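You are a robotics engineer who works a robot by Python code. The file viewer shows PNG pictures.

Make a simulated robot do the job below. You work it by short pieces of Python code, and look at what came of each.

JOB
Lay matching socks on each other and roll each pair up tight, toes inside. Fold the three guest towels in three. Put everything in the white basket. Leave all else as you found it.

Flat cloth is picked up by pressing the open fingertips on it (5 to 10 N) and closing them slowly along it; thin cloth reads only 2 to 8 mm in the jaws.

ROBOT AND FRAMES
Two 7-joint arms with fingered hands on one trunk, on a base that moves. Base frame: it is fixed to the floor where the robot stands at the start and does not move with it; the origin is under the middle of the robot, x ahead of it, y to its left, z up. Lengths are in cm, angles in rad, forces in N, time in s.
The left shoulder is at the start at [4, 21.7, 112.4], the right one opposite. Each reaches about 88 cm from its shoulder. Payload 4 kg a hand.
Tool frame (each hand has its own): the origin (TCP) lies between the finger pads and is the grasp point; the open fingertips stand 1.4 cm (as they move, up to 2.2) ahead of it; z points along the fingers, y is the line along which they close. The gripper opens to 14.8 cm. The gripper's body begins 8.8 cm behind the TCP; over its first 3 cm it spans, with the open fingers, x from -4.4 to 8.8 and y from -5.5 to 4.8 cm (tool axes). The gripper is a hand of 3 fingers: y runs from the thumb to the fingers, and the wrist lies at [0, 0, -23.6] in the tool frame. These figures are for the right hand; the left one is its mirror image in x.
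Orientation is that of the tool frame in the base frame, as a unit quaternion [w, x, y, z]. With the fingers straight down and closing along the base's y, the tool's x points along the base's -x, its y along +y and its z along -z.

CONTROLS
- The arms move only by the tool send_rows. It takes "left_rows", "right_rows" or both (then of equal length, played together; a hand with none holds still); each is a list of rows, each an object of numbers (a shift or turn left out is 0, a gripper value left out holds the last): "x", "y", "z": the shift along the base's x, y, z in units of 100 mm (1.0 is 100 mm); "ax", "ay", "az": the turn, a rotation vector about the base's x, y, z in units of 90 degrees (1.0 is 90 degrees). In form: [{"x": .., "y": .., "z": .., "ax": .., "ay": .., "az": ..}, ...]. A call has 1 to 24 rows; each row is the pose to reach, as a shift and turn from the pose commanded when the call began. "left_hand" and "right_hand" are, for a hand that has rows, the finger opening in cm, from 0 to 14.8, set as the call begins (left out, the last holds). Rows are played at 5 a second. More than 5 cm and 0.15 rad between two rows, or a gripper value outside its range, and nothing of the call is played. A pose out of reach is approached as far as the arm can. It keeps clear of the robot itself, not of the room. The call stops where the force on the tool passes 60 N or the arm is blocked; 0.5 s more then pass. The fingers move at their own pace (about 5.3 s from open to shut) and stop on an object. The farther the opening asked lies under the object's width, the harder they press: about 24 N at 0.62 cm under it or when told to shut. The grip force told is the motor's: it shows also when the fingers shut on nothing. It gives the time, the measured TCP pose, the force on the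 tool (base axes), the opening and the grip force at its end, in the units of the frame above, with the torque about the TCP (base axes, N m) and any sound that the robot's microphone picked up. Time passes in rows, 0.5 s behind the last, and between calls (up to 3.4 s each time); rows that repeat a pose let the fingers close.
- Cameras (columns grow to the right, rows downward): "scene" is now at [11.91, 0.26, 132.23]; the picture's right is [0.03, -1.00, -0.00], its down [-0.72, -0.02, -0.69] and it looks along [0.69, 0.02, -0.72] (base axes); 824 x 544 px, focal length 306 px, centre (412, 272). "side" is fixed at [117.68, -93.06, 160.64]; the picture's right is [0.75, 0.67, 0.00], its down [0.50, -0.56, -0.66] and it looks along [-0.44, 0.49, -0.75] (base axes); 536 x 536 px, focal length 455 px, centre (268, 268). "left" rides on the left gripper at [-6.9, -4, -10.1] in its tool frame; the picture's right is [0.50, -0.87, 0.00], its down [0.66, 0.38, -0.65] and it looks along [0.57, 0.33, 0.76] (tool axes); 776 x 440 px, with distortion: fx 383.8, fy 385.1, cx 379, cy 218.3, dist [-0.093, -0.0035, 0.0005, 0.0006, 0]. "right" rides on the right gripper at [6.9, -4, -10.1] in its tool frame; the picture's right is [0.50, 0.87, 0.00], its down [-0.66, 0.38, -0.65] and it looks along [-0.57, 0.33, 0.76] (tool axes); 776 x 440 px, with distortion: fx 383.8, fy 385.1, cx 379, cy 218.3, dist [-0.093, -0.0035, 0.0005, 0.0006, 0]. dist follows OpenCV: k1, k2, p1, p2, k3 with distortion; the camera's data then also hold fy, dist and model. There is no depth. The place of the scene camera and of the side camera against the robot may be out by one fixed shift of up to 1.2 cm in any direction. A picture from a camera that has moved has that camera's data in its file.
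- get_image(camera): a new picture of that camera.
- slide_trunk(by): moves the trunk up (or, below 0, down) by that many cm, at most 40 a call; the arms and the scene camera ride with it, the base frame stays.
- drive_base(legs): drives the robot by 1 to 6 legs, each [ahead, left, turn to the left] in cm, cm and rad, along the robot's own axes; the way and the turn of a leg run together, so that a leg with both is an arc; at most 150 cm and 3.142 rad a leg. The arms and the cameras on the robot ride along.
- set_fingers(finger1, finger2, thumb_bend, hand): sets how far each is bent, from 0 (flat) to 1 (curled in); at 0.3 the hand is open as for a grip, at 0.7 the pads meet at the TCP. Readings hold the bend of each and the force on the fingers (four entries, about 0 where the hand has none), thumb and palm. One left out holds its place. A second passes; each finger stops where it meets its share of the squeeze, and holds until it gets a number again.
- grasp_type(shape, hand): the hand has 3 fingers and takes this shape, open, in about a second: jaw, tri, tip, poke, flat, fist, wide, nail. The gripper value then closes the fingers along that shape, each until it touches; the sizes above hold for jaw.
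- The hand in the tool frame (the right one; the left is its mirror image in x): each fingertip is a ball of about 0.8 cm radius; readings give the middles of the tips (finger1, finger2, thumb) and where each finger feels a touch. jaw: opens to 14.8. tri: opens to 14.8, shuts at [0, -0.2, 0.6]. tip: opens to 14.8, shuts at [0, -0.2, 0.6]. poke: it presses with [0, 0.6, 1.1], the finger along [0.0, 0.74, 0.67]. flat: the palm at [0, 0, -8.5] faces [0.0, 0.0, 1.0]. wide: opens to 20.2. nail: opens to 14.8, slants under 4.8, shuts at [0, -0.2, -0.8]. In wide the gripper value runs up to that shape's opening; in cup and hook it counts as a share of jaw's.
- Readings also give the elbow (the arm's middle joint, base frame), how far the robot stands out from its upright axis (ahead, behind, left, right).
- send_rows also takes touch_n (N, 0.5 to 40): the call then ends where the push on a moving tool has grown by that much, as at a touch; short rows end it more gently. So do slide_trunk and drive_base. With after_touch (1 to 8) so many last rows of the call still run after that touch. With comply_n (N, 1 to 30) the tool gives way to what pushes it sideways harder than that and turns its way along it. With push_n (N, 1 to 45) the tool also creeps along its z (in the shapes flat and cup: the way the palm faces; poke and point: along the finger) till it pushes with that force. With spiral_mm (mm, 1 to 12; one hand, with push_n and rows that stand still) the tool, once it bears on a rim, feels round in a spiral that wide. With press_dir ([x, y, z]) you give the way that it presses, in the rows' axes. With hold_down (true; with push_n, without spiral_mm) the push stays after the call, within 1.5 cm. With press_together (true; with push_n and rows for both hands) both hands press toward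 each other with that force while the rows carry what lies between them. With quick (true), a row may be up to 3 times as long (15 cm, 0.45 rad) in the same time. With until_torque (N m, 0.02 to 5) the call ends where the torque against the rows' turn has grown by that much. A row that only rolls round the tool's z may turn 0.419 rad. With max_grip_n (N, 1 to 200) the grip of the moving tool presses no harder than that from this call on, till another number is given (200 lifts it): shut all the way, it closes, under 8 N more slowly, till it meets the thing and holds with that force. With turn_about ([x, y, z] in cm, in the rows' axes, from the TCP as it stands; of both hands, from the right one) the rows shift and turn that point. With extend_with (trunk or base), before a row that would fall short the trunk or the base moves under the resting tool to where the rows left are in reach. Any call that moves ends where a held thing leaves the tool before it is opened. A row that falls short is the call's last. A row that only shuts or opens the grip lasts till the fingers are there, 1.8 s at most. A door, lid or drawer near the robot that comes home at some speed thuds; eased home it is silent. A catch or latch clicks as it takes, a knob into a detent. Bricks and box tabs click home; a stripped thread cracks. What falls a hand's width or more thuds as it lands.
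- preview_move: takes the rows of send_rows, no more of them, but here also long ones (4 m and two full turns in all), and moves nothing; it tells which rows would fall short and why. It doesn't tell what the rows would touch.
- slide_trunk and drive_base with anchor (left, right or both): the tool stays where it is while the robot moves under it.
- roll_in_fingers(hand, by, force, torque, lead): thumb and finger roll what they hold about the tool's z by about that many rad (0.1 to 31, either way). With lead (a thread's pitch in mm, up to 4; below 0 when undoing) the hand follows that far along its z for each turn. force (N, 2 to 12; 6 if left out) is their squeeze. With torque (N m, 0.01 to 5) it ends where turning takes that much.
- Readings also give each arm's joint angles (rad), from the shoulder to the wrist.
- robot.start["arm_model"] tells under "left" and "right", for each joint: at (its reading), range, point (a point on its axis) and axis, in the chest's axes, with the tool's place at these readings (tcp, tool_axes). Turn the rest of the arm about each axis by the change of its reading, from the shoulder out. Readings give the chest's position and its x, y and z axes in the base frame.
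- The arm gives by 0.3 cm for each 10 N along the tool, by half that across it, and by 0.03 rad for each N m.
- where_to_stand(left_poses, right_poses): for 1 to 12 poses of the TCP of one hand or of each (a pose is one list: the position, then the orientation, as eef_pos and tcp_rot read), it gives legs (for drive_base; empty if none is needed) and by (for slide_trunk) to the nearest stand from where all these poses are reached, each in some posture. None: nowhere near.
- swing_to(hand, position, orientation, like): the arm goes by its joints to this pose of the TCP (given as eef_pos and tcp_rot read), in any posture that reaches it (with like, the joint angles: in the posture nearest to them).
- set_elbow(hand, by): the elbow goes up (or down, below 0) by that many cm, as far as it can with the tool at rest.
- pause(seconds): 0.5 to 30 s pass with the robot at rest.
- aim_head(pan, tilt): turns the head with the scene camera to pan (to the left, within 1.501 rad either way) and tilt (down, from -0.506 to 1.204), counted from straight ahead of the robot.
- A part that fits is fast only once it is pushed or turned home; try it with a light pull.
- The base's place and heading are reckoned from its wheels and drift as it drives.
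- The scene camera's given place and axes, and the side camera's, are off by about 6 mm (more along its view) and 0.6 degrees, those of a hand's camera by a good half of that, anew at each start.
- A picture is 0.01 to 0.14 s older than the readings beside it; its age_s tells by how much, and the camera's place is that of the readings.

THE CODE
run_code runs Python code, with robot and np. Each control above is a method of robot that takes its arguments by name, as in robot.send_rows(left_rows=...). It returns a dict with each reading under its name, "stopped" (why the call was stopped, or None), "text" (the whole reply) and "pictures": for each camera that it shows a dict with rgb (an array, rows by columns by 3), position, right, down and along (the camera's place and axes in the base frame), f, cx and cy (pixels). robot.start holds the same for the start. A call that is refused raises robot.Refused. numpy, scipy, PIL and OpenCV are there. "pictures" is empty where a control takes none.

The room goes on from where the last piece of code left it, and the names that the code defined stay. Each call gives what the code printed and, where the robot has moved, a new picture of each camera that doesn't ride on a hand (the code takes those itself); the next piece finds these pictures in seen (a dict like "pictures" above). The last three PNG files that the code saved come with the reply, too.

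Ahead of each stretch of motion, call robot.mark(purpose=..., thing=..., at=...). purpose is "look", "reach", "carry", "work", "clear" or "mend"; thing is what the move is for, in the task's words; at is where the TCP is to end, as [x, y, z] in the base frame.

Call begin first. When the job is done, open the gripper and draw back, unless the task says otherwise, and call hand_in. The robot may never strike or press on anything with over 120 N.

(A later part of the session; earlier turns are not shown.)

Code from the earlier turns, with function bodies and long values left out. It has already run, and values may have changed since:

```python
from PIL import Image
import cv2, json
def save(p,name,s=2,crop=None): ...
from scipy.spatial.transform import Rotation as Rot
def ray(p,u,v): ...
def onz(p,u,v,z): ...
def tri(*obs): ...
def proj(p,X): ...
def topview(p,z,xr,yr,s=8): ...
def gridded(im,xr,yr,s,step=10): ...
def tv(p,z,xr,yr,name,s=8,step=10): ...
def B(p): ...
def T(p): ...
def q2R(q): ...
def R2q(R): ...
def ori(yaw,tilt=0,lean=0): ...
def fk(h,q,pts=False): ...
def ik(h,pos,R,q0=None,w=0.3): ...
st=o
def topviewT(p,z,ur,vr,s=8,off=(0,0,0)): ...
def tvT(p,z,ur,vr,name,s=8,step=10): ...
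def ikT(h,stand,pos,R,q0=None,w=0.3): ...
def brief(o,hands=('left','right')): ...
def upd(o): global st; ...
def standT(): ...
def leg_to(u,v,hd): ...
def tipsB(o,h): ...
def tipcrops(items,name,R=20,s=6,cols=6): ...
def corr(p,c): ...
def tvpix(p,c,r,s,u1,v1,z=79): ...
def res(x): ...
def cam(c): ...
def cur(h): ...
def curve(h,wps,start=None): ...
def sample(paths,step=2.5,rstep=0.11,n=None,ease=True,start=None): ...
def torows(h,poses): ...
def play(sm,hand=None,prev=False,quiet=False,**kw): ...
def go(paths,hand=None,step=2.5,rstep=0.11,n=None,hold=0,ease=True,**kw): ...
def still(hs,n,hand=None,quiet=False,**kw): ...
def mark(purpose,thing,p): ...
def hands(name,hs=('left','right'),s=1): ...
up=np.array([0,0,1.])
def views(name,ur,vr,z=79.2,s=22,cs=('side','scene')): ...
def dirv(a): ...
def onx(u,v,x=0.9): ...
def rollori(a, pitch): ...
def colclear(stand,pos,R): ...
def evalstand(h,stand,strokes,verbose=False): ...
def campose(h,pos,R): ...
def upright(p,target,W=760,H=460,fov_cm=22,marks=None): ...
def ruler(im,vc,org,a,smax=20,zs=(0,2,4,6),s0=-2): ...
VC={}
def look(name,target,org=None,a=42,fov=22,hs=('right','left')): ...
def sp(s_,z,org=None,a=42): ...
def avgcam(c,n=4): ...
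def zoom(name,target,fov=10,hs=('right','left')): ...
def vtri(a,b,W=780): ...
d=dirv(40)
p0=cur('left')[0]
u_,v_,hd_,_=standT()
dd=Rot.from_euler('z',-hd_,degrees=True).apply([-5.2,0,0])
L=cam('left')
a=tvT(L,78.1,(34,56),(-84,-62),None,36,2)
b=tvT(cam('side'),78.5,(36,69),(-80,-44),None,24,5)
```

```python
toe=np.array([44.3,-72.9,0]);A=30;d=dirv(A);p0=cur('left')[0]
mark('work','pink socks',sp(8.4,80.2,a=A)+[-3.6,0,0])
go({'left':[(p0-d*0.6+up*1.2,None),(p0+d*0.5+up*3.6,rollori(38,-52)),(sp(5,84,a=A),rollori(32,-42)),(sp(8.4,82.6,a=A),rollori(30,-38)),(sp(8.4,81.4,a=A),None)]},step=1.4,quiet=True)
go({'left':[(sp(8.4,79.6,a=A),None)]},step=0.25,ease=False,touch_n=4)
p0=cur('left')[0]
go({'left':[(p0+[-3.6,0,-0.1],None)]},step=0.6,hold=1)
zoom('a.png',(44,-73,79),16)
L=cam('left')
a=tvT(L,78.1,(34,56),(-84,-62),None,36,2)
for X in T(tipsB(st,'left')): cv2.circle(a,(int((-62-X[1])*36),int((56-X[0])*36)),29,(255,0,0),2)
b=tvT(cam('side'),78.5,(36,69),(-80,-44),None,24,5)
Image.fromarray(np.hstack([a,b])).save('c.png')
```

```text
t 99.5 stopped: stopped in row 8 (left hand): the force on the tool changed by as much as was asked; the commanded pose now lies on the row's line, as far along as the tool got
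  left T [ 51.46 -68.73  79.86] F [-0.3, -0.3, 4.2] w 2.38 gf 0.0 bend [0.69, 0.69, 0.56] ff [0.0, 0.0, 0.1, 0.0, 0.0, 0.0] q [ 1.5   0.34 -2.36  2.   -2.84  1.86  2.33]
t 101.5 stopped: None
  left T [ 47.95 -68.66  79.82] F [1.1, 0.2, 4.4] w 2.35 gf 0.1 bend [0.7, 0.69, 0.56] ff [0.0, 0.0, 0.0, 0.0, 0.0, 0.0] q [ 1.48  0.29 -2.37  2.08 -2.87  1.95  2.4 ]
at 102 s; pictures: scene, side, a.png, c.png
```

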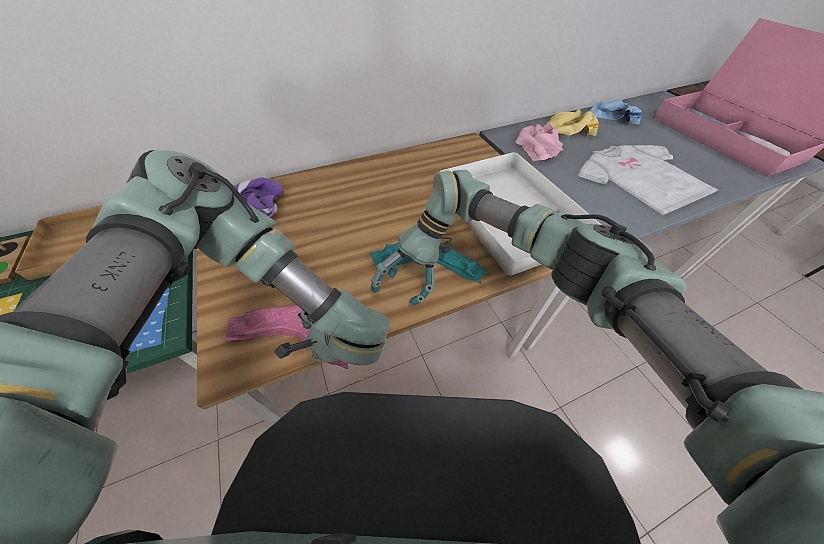

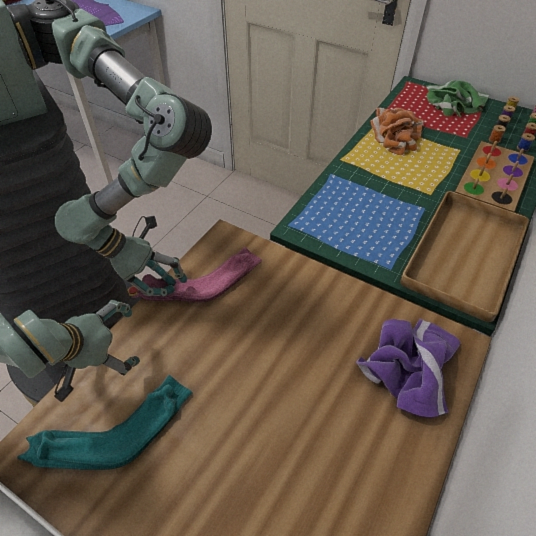

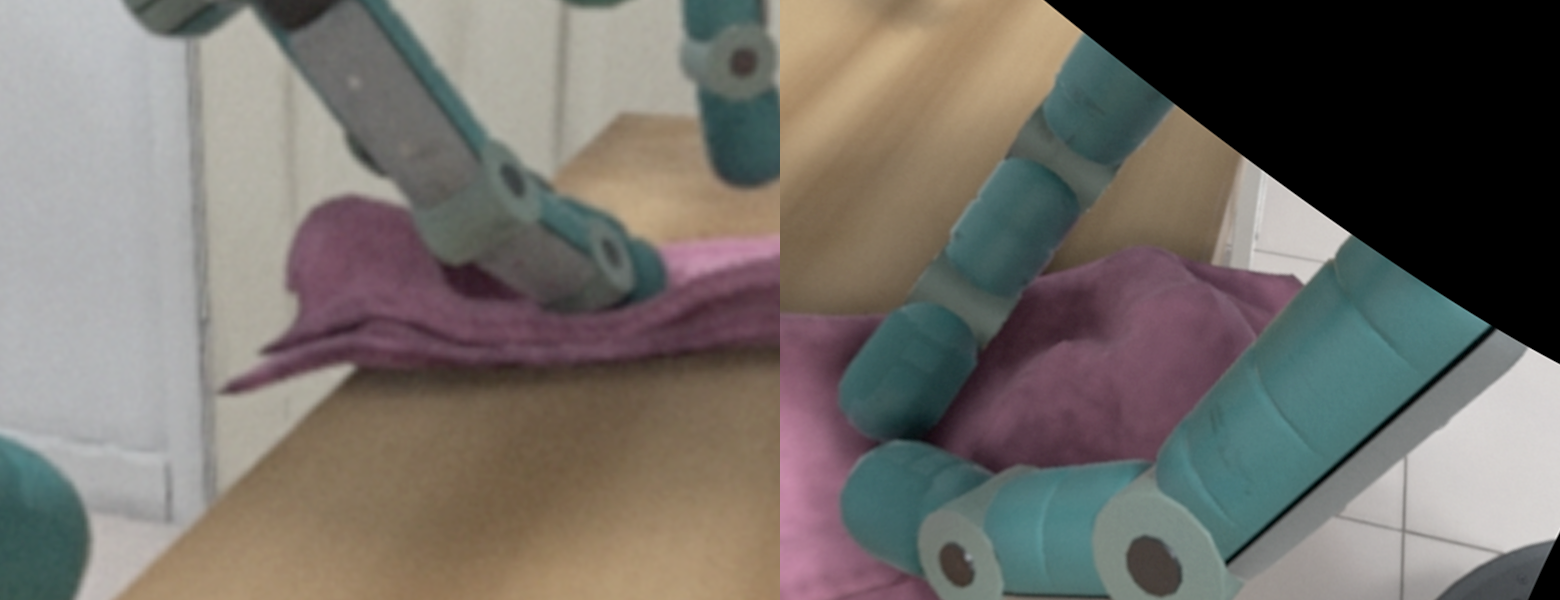

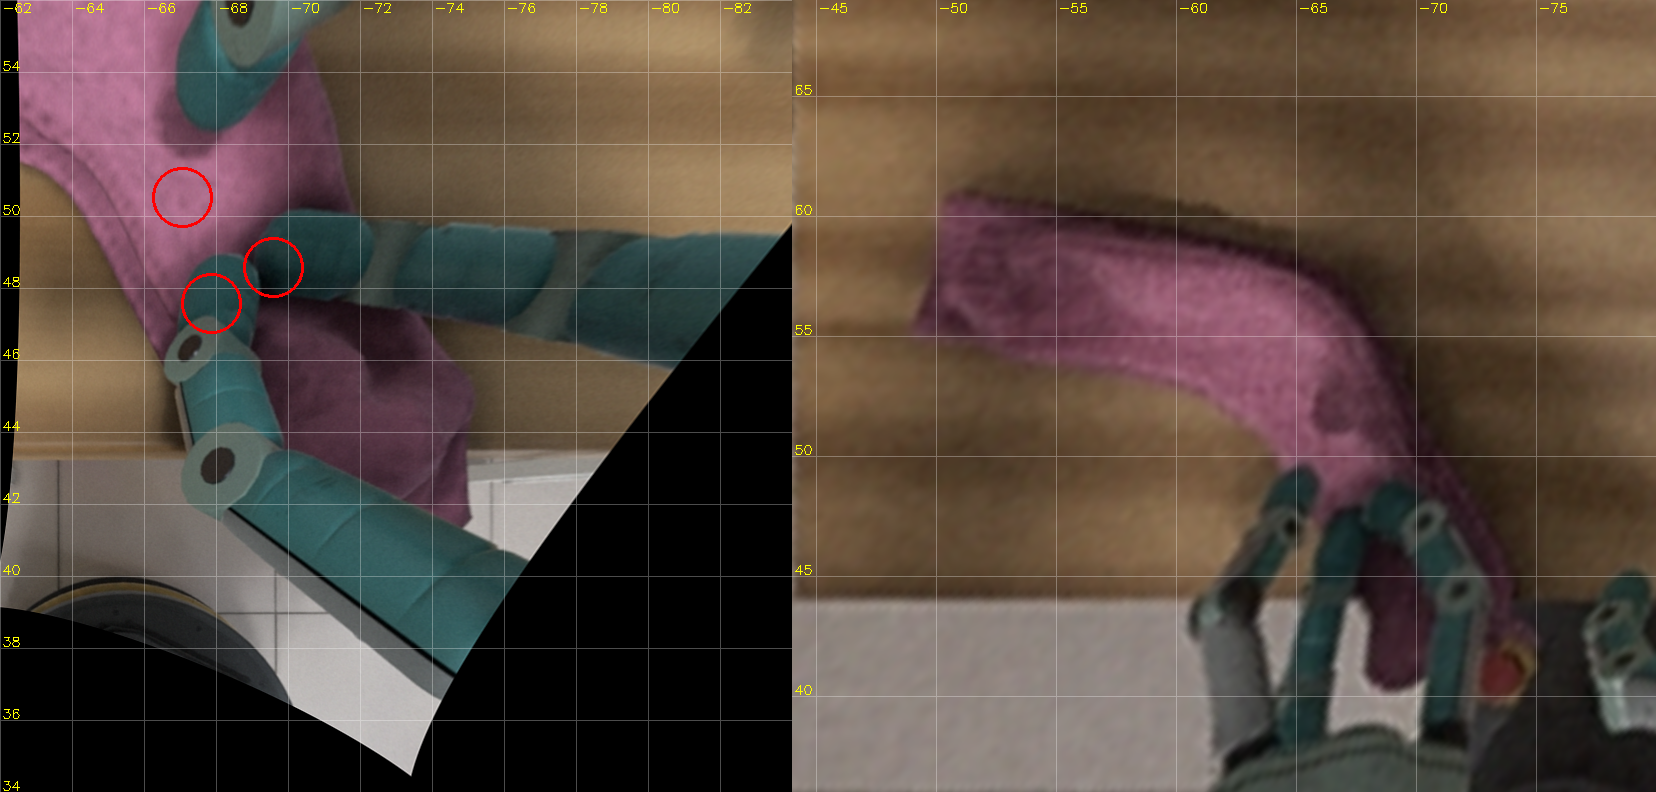

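```python
strokes=[((38.5,-74.2,77.5),30,-55),((46,-70,81),30,50),((50,-67.5,81.5),35,50),((45,-70.5,80),30,-55),((53,-65,81.5),55,-50),((55.5,-61,82),70,48),((56,-60,82),78,-48),((57.5,-52,82),80,45)]
out=[]
for hd in(-27,-34,-41):
    for u in(-7,-4,-1,2):
      for v in(-56,-62,-68):
            out.append((round(float(evalstand('left',(u,v,hd,122),strokes)),2),u,v,hd))
out.sort();print(*out[:12],sep='\n')
```

```text
(0.01, -7, -62, -41)
(0.01, -7, -62, -34)
(0.01, -7, -56, -41)
(0.01, -4, -62, -41)
(0.01, -4, -62, -34)
(0.01, -4, -62, -27)
(0.01, -4, -56, -41)
(0.01, -4, -56, -34)
(0.01, -4, -56, -27)
(0.01, -1, -62, -41)
(0.01, -1, -62, -34)
(0.01, -1, -56, -41)
at 102 s; pictures: none, as the robot has not moved
```

```python
evalstand('left',(-2,-62,-33,122),strokes,True)
p0=cur('left')[0]
mark('reach','pink socks',(38.5,-74.2,77.5))
go({'left':[(p0+up*2+d*0.6,None),(p0+up*5.0+d*0.4,None)]},step=1.6,quiet=True)
upd(robot.drive_base(legs=[leg_to(-2,-62,-33)]));brief(st);print(standT())
upd(robot.set_fingers(hand='left',finger1=0.68,finger2=0.68,thumb_bend=0.43))
L=cam('left');Rr=cam('right')
a=tvT(L,78.0,(34,56),(-84,-62),None,36,2);b=tvT(Rr,78.0,(34,56),(-84,-62),None,36,2)
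Image.fromarray(np.hstack([a,b])).save('c.png')
zoom('a.png',(43,-72,79),16)
```

```text
(38.5, -74.2, 77.5) 30 -55 [ 1.3  -0.15 -2.37  1.61 -2.81  2.29  2.29] 0.0 3.8
   (46, -70, 81) 30 50 [ 1.01  0.76 -1.42  1.21 -1.44  1.59  0.82] 0.0 25.4
   (50, -67.5, 81.5) 35 50 [ 1.02  0.8  -1.41  1.1  -1.41  1.65  0.74] 0.0 28.9
   (45, -70.5, 80) 30 -55 [ 1.41  0.01 -2.4   1.74 -2.81  2.2   2.31] 0.0 7.3
   (53, -65, 81.5) 55 -50 [ 1.37  0.31 -2.12  1.52 -2.81  2.28  2.08] 0.0 19.1
   (55.5, -61, 82) 70 48 [ 0.95  1.12 -1.46  1.38 -1.04  1.03  1.23] 0.0 31.5
   (56, -60, 82) 78 -48 [ 1.3   0.44 -1.92  1.3  -2.81  2.4   1.99] 0.0 26.7
   (57.5, -52, 82) 80 45 [ 0.93  1.3  -1.52  1.4  -0.91  0.95  1.19] 0.0 34.7
t 105.7 stopped: None
  left T [ 44.66 -65.55  84.73] F [-0.8, 0.0, 0.5] w 2.55 gf 0.0 bend [0.68, 0.68, 0.56] ff [0.0, 0.0, 0.1, 0.0, 0.0, 0.0] q [ 1.59  0.32 -2.33  2.18 -2.81  1.99  2.36]
  right T [ 45.13 -84.67  84.4 ] F [1.0, -0.1, -1.0] w 8.98 gf 0.0 bend [0.46, 0.46, 0.46] ff [0.1, 0.0, 0.0, 0.0, 0.1, 0.0] q [ 1.2   0.1  -1.42  0.9  -1.8   1.62  0.1 ]
(np.float64(-1.97), np.float64(-62.25), np.float64(-32.72), 121.96)
at 107 s; pictures: scene, side, c.png, a.png
```

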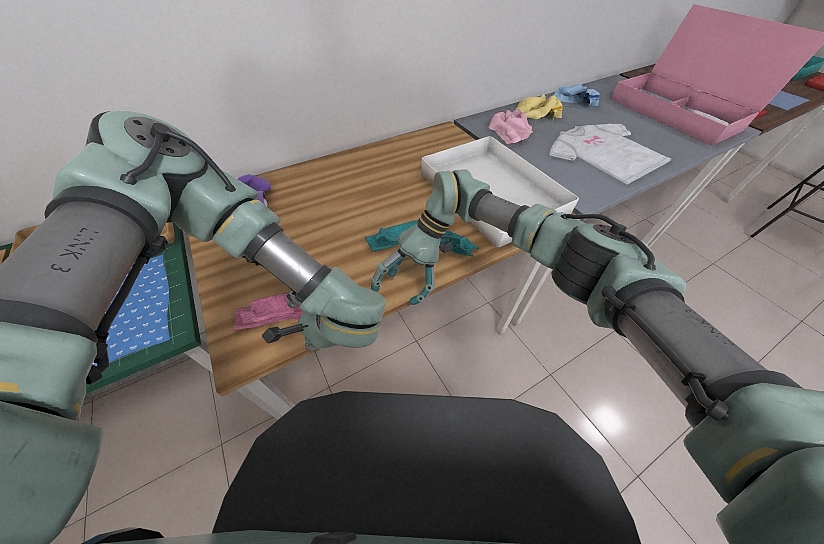

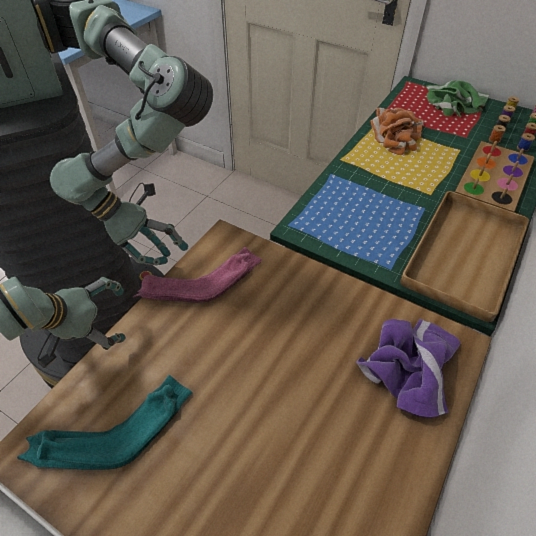

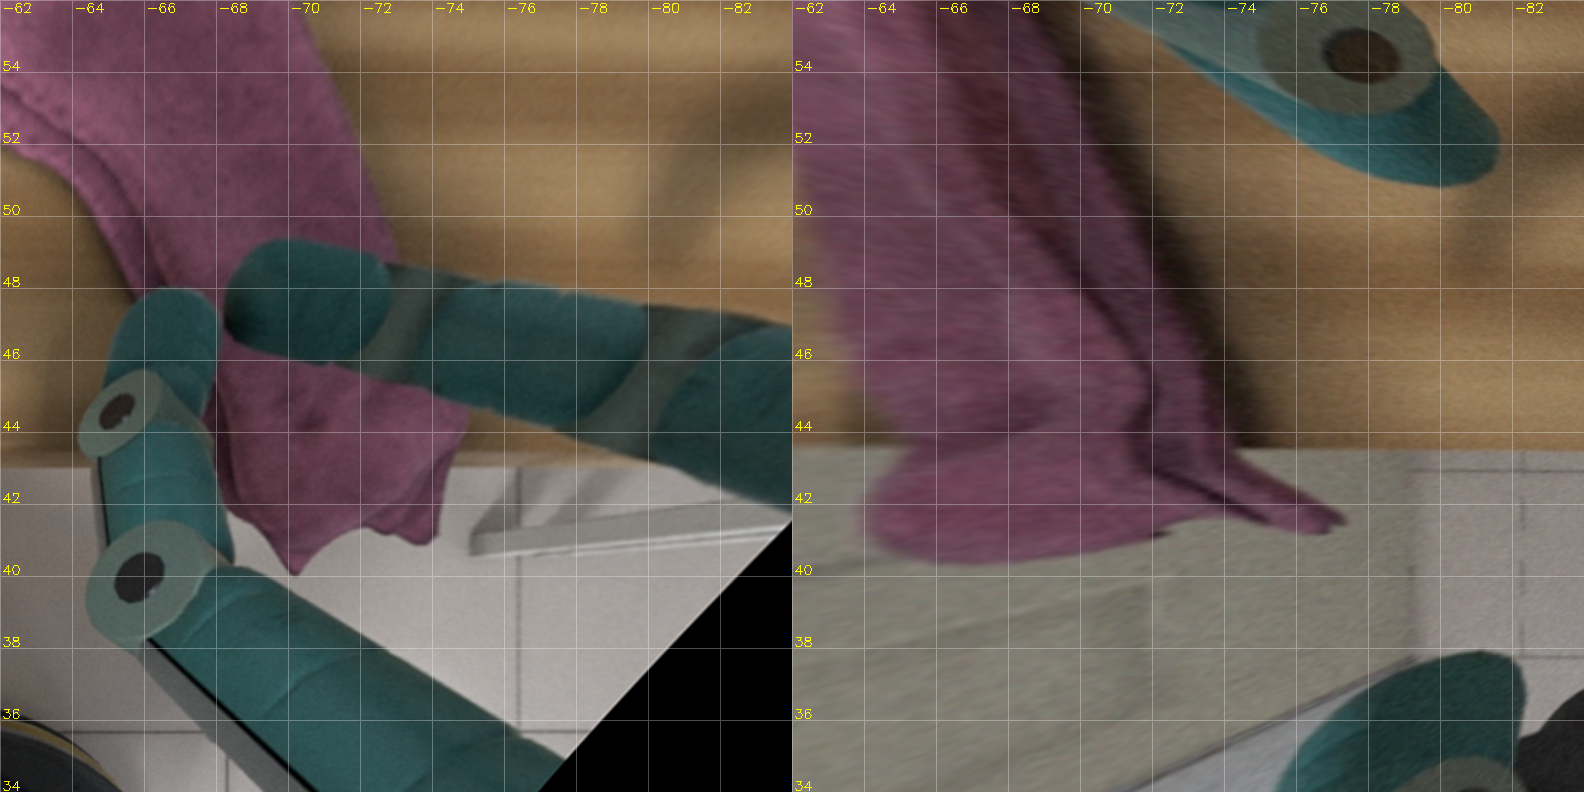

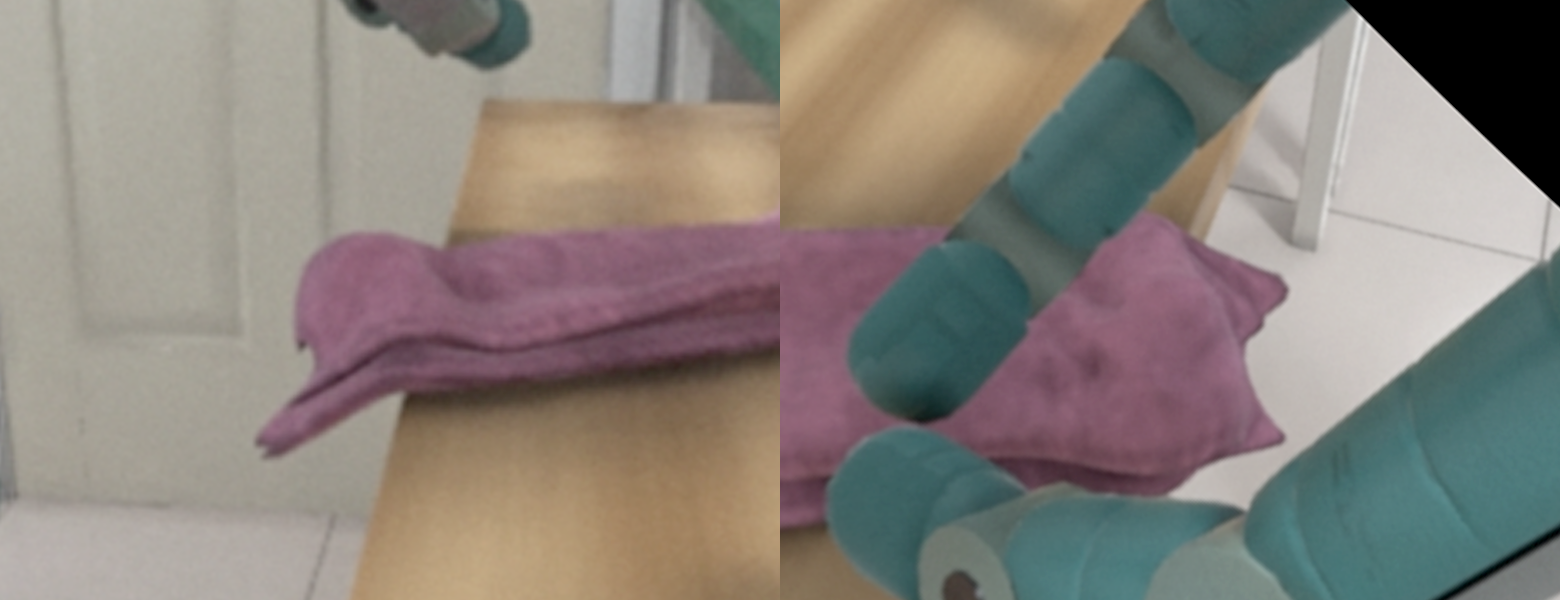

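```python
A=26;d=dirv(A);R1=rollori(A,-55)
def tcp_for(tip,R,tool=(0,0.55,0.6)): return np.array(tip,float)-R.apply(tool)
nt=np.array([41.4,-72.1,0])
P=lambda s_,z,R=R1: tcp_for(np.array([nt[0],nt[1],z])+d*s_,R)
pR,RR_=cur('right');pR2=pR+np.array([2.5,-2.5,-0.7])
pth={'left':[(P(-1.5,83)+[0,2,0],rollori(A,-48)),(P(-3.6,79),R1),(P(-3.2,76.4),R1),(P(-1.6,76.25),R1),(P(0.05,76.6),R1),(P(0.3,77.8),R1),(P(0.9,79.0),R1)],
     'right':[(pR2,RR_)]*7}
r=go(pth,prev=True,step=1.0)
if 'every row' in r['text']:
    mark('reach','pink socks',P(0.9,79))
    sm=sample({h:w[:3] for h,w in pth.items()},step=1.7)
    sm2=sample({h:w[3:] for h,w in pth.items()},step=0.7,start={h:s_[-1] for h,s_ in sm.items()})
    play({h:sm[h]+sm2[h] for h in sm},touch_n=None) if False else play({h:sm[h]+sm2[h] for h in sm})
    zoom('a.png',(43,-71.5,79.5),14)
```

```text
23 rows; every row is in reach
left fingertips at the last pose, as now bent (base frame): [[54.0, -62.0, 79.0], [55.1, -63.6, 79.0], [57.4, -60.7, 84.1]]
right fingertips at the last pose, as now bent (base frame): [[58.6, -79.9, 81.7], [61.5, -72.5, 86.3], [67.5, -77.7, 81.7]]
t 111.3 stopped: None
  left T [ 42.03 -71.81  79.77] F [-0.6, 0.0, 1.0] w 4.9 gf 0.1 bend [0.68, 0.68, 0.44] ff [0.0, 0.0, 0.0, 0.0, 0.0, 0.1] q [ 1.41 -0.09 -2.44  1.77 -2.77  2.18  2.38]
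  right T [ 47.73 -87.18  83.66] F [1.0, 0.3, -1.2] w 8.98 gf 0.1 bend [0.46, 0.46, 0.46] ff [0.0, 0.0, 0.0, 0.1, 0.1, 0.1] q [ 1.24 -0.06 -1.46  0.47 -1.76  1.72 -0.21]
at 111 s; pictures: scene, side, a.png
```

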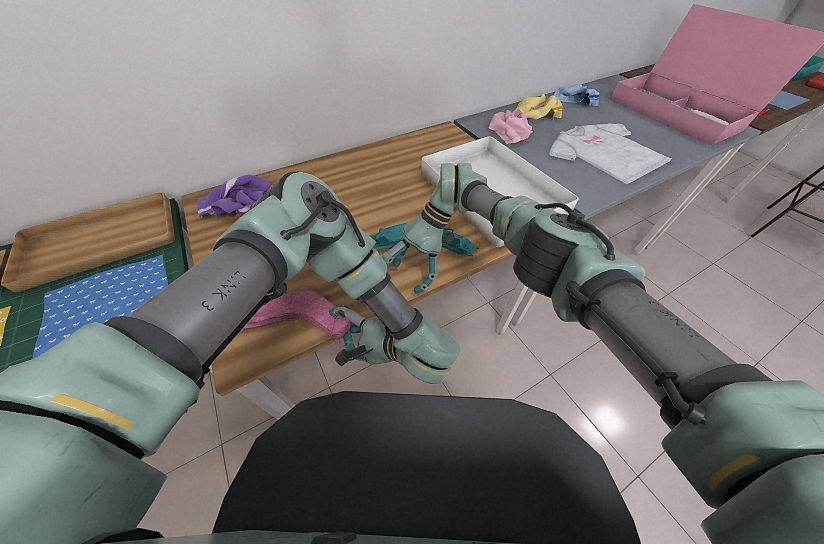

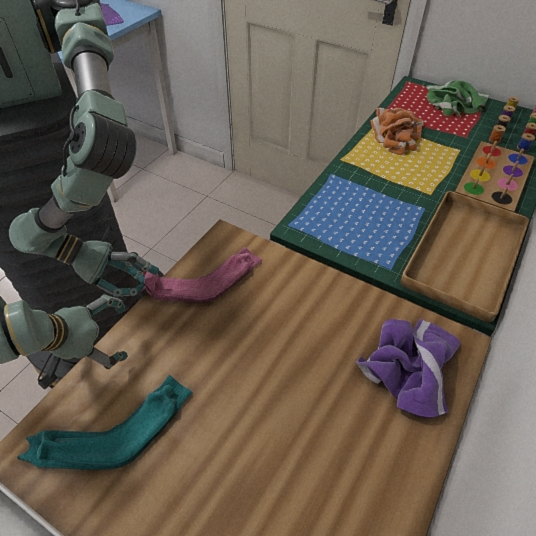

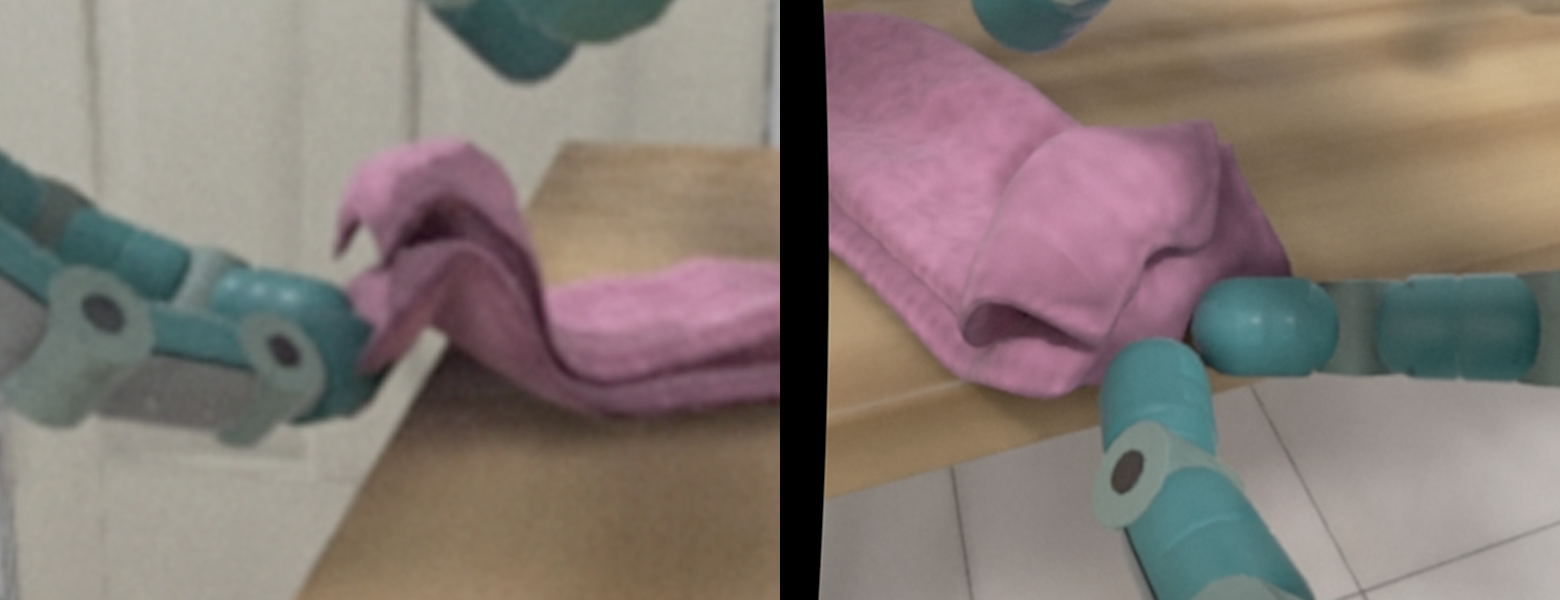

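```python
p0=cur('left')[0]
mark('work','pink socks',p0+d*0.7+up*1.5)
go({'left':[(p0+d*0.2+up*0.8,None),(p0+d*0.7+up*1.6,None)]},step=0.4,ease=False)
zoom('a.png',(43.5,-71.2,80),14)
```

```text
t 112.6 stopped: None
  left T [ 42.66 -71.52  81.35] F [-0.6, 0.1, 0.7] w 4.9 gf 0.0 bend [0.68, 0.68, 0.44] ff [0.1, 0.0, 0.0, 0.0, 0.1, 0.0] q [ 1.45 -0.07 -2.44  1.82 -2.76  2.18  2.38]
at 113 s; pictures: scene, side, a.png
```

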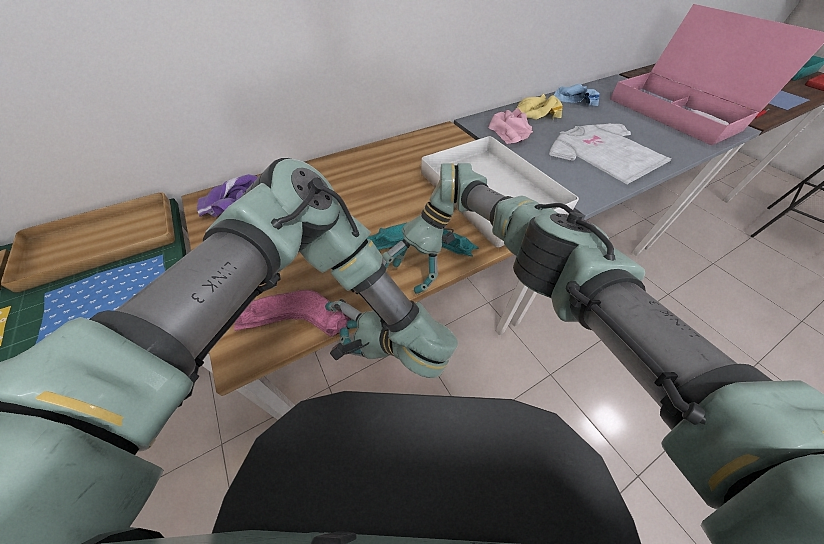

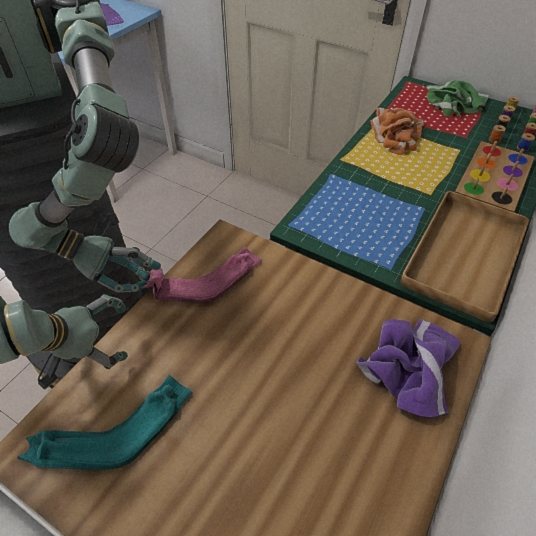

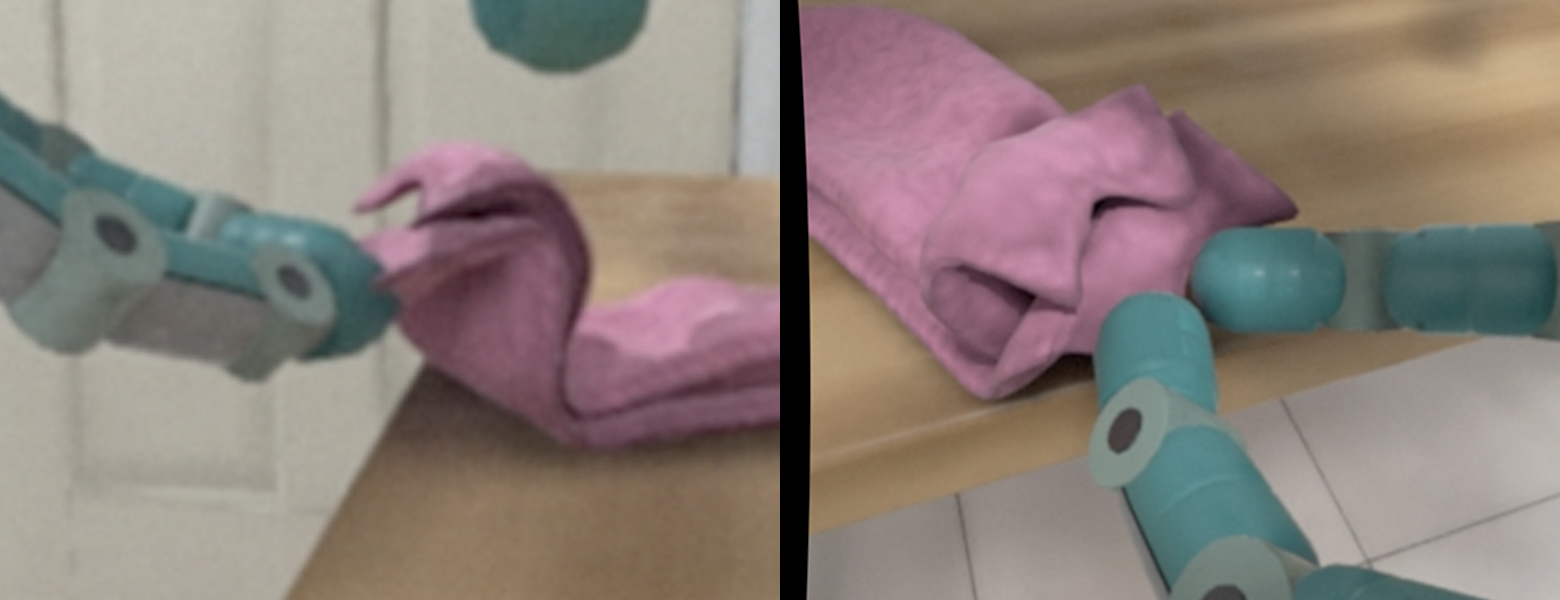

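```python
p0=cur('left')[0]
mark('reach','pink socks',p0+d*1.7+up*0.1)
go({'left':[(p0-d*0.45-up*0.25,None),(p0-d*0.4-up*1.35,None),(p0+d*1.1-up*1.45,None),(p0+d*1.55-up*0.8,None),(p0+d*1.6+up*0.1,None)]},step=0.5,ease=False)
zoom('a.png',(44.5,-70.8,80.5),14)
```

```text
t 115.2 stopped: None
  left T [ 44.13 -70.78  81.5 ] F [-0.3, 0.3, 1.0] w 4.9 gf 0.1 bend [0.68, 0.68, 0.44] ff [0.0, 0.0, 0.0, 0.0, 0.1, 0.0] q [ 1.47 -0.03 -2.44  1.83 -2.78  2.16  2.37]
at 116 s; pictures: scene, side, a.png
```

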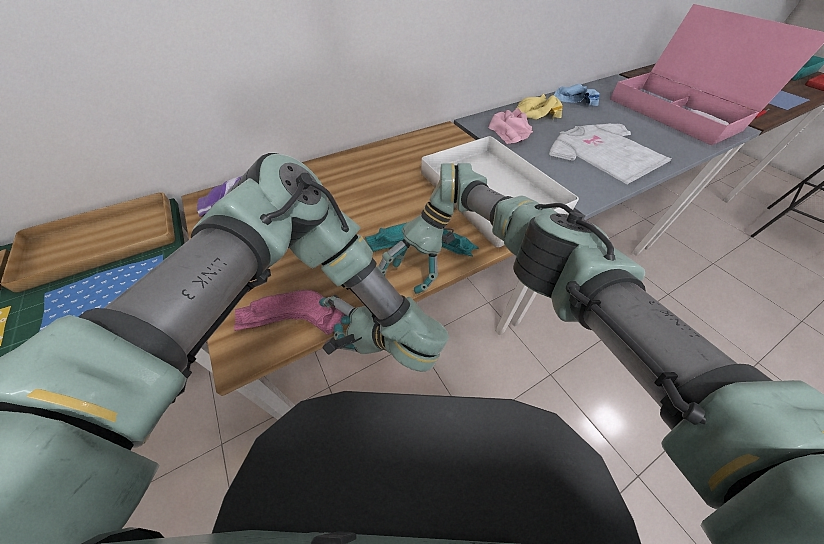

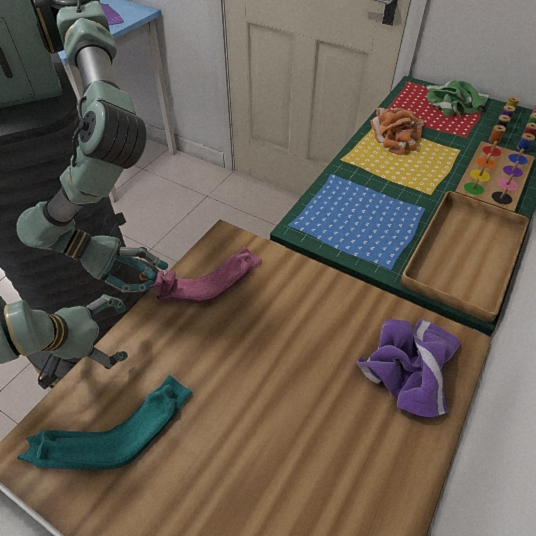

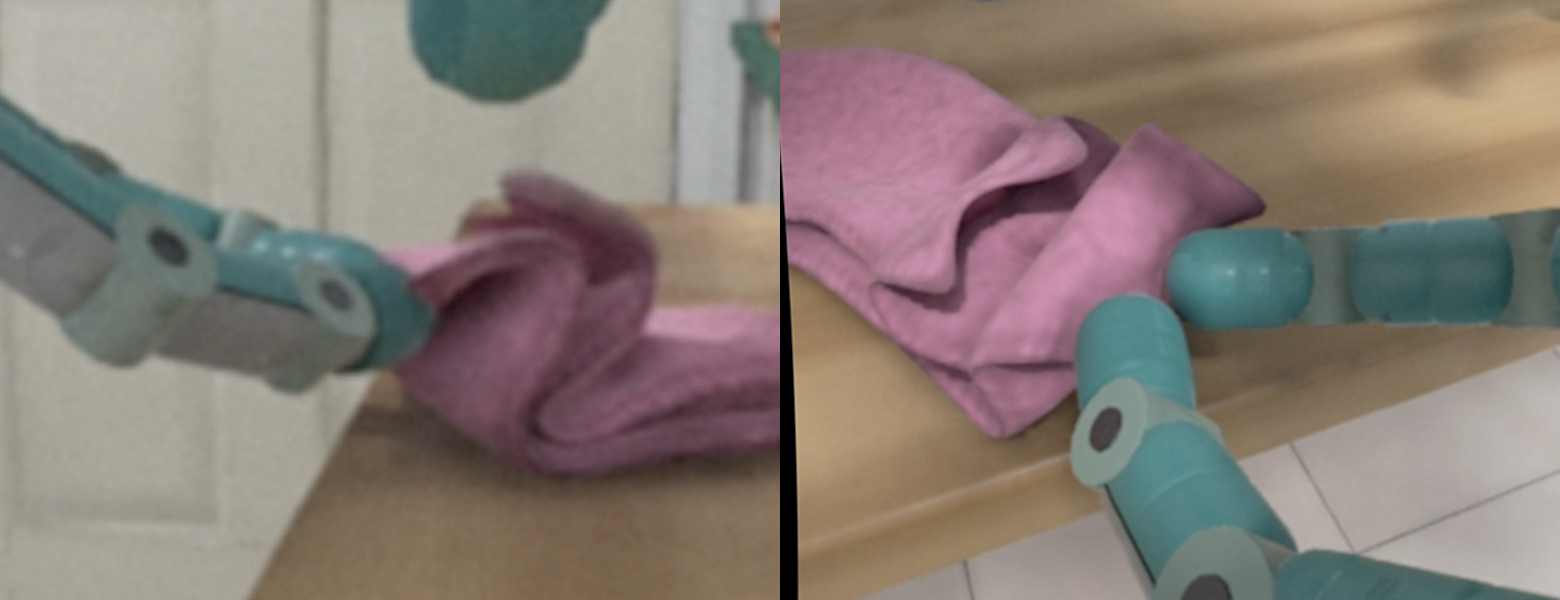

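```python
p0=cur('left')[0]
mark('work','pink socks',p0-d*1.8+up*0.6)
go({'left':[(p0+d*0.3+up*0.7,None),(p0+d*0.9+up*1.3,None)]},step=0.45,ease=False,quiet=True)
zoom('b.png',(44.5,-70.8,80.5),14)
go({'left':[(p0-d*0.6+up*1.1,None),(p0-d*2.0+up*0.3,None)]},step=0.7,ease=False)
zoom('a.png',(44.5,-70.8,80.5),14)
```

```text
t 118.5 stopped: None
  left T [ 42.28 -71.68  81.8 ] F [-0.3, 0.2, 1.4] w 4.9 gf 0.0 bend [0.68, 0.68, 0.44] ff [0.1, 0.0, 0.0, 0.1, 0.1, 0.1] q [ 1.46 -0.08 -2.43  1.83 -2.76  2.2   2.38]
at 118 s; pictures: scene, side, b.png, a.png
```

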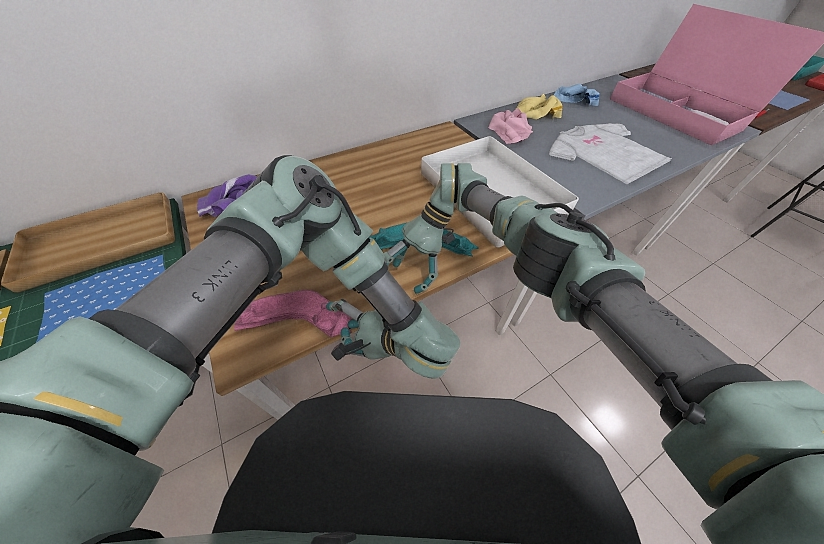

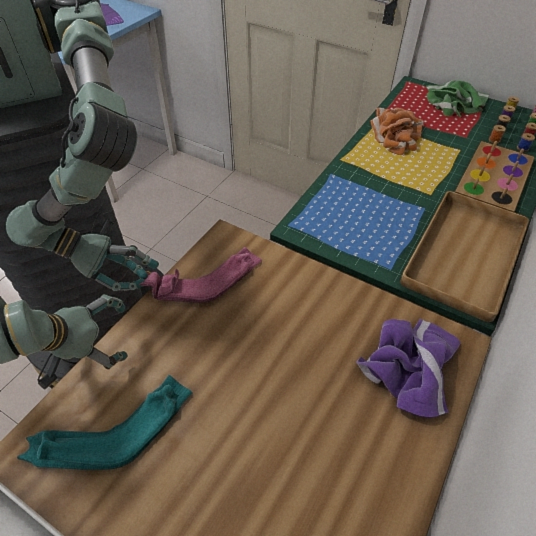

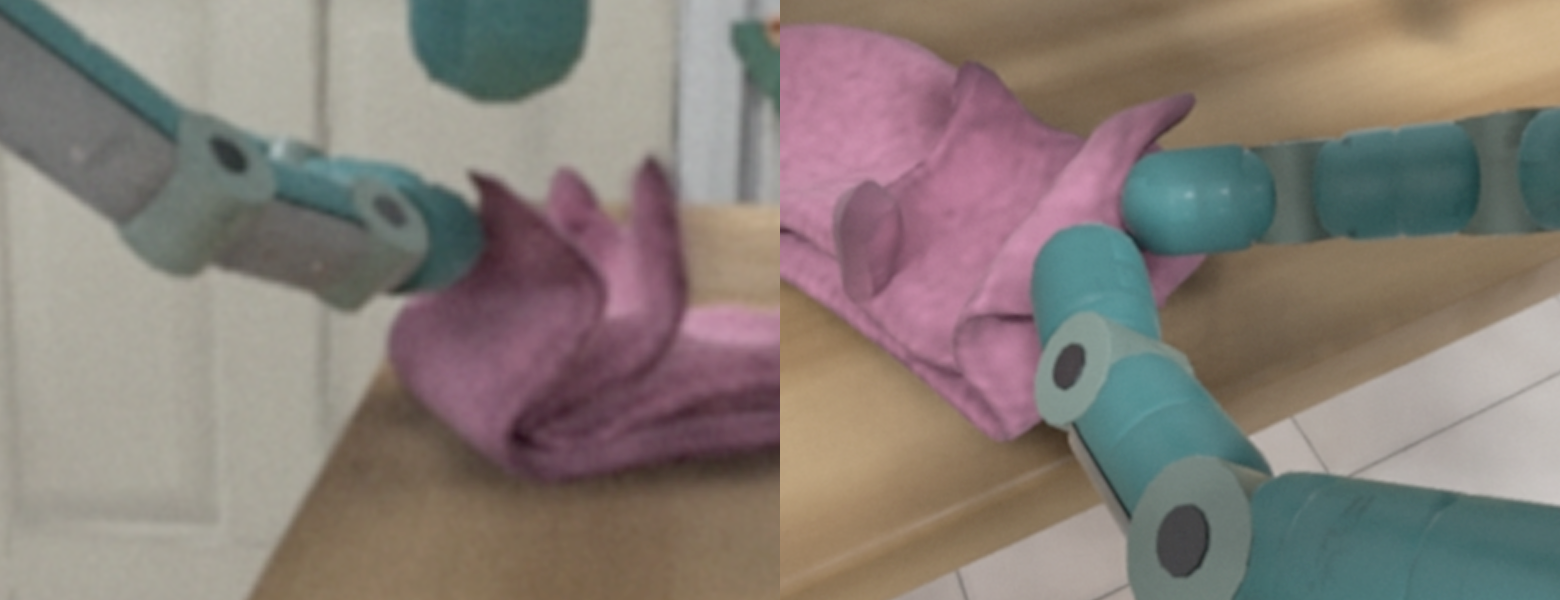

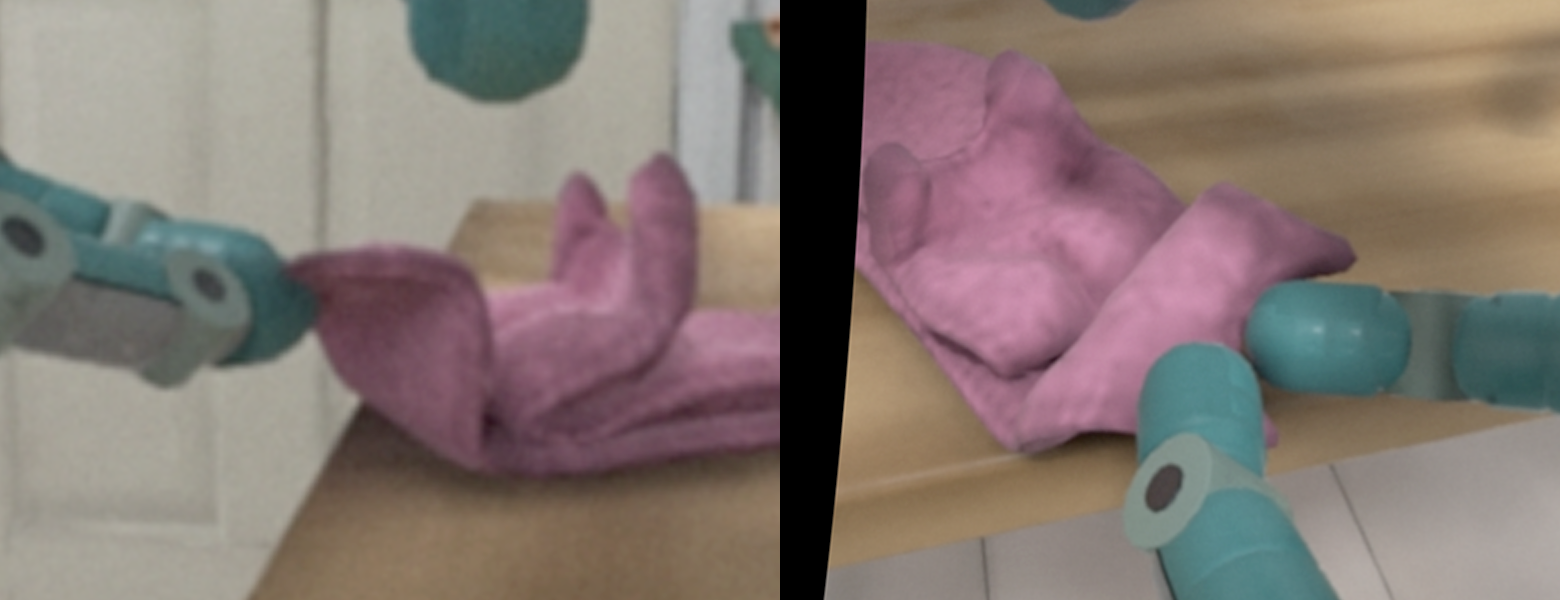

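```python
print('up hornR',vtri((660,155),(1008,55)),'hornL',vtri((578,175),(890,150)),'notch',vtri((618,258),(935,160)))
print('low hornR',vtri((288,268),(1355,258)),'apexR',vtri((470,268),(1222,188)),'hinge R',vtri((485,468),(1195,280)))
print(T(tipsB(st,'left')).round(2))
```

```text
up hornR (array([ 49.27, -68.73,  83.  ]), [0.09, 0.09]) hornL (array([ 47.73, -66.32,  82.21]), [0.07, 0.07]) notch (array([ 48.72, -67.01,  80.91]), [0.35, 0.35])
low hornR (array([ 43.33, -73.72,  81.74]), [0.12, 0.12]) apexR (array([ 46.11, -72.22,  81.49]), [0.08, 0.08]) hinge R (array([ 46.68, -72.1 ,  78.2 ]), [0.46, 0.46])
[[ 42.   -70.7   81.01]
 [ 42.78 -72.53  80.94]
 [ 45.73 -69.96  86.22]]
at 118 s; pictures: none, as the robot has not moved
```

```python
A=29;d=dirv(A);R1=rollori(A,-55)
nt=np.array([42.39,-71.6,0])
P=lambda s_,z,R=R1: tcp_for(np.array([nt[0],nt[1],z])+d*s_,R)
mark('work','pink socks',P(7.4,80.4))
go({'left':[(P(1.5,81.6),R1),(P(3.0,82.05),R1),(P(5.2,82.1),R1),(P(6.8,81.4),R1),(P(7.3,80.6),R1)]},step=0.8)
zoom('a.png',(47.5,-69,80.5),15)
```

```text
t 121.4 stopped: None
  left T [ 48.67 -68.14  81.36] F [-0.6, -0.1, 1.8] w 4.9 gf 0.1 bend [0.68, 0.68, 0.44] ff [0.0, 0.0, 0.0, 0.0, 0.0, 0.1] q [ 1.48  0.08 -2.47  1.8  -2.79  2.1   2.35]
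at 121 s; pictures: scene, side, a.png
```

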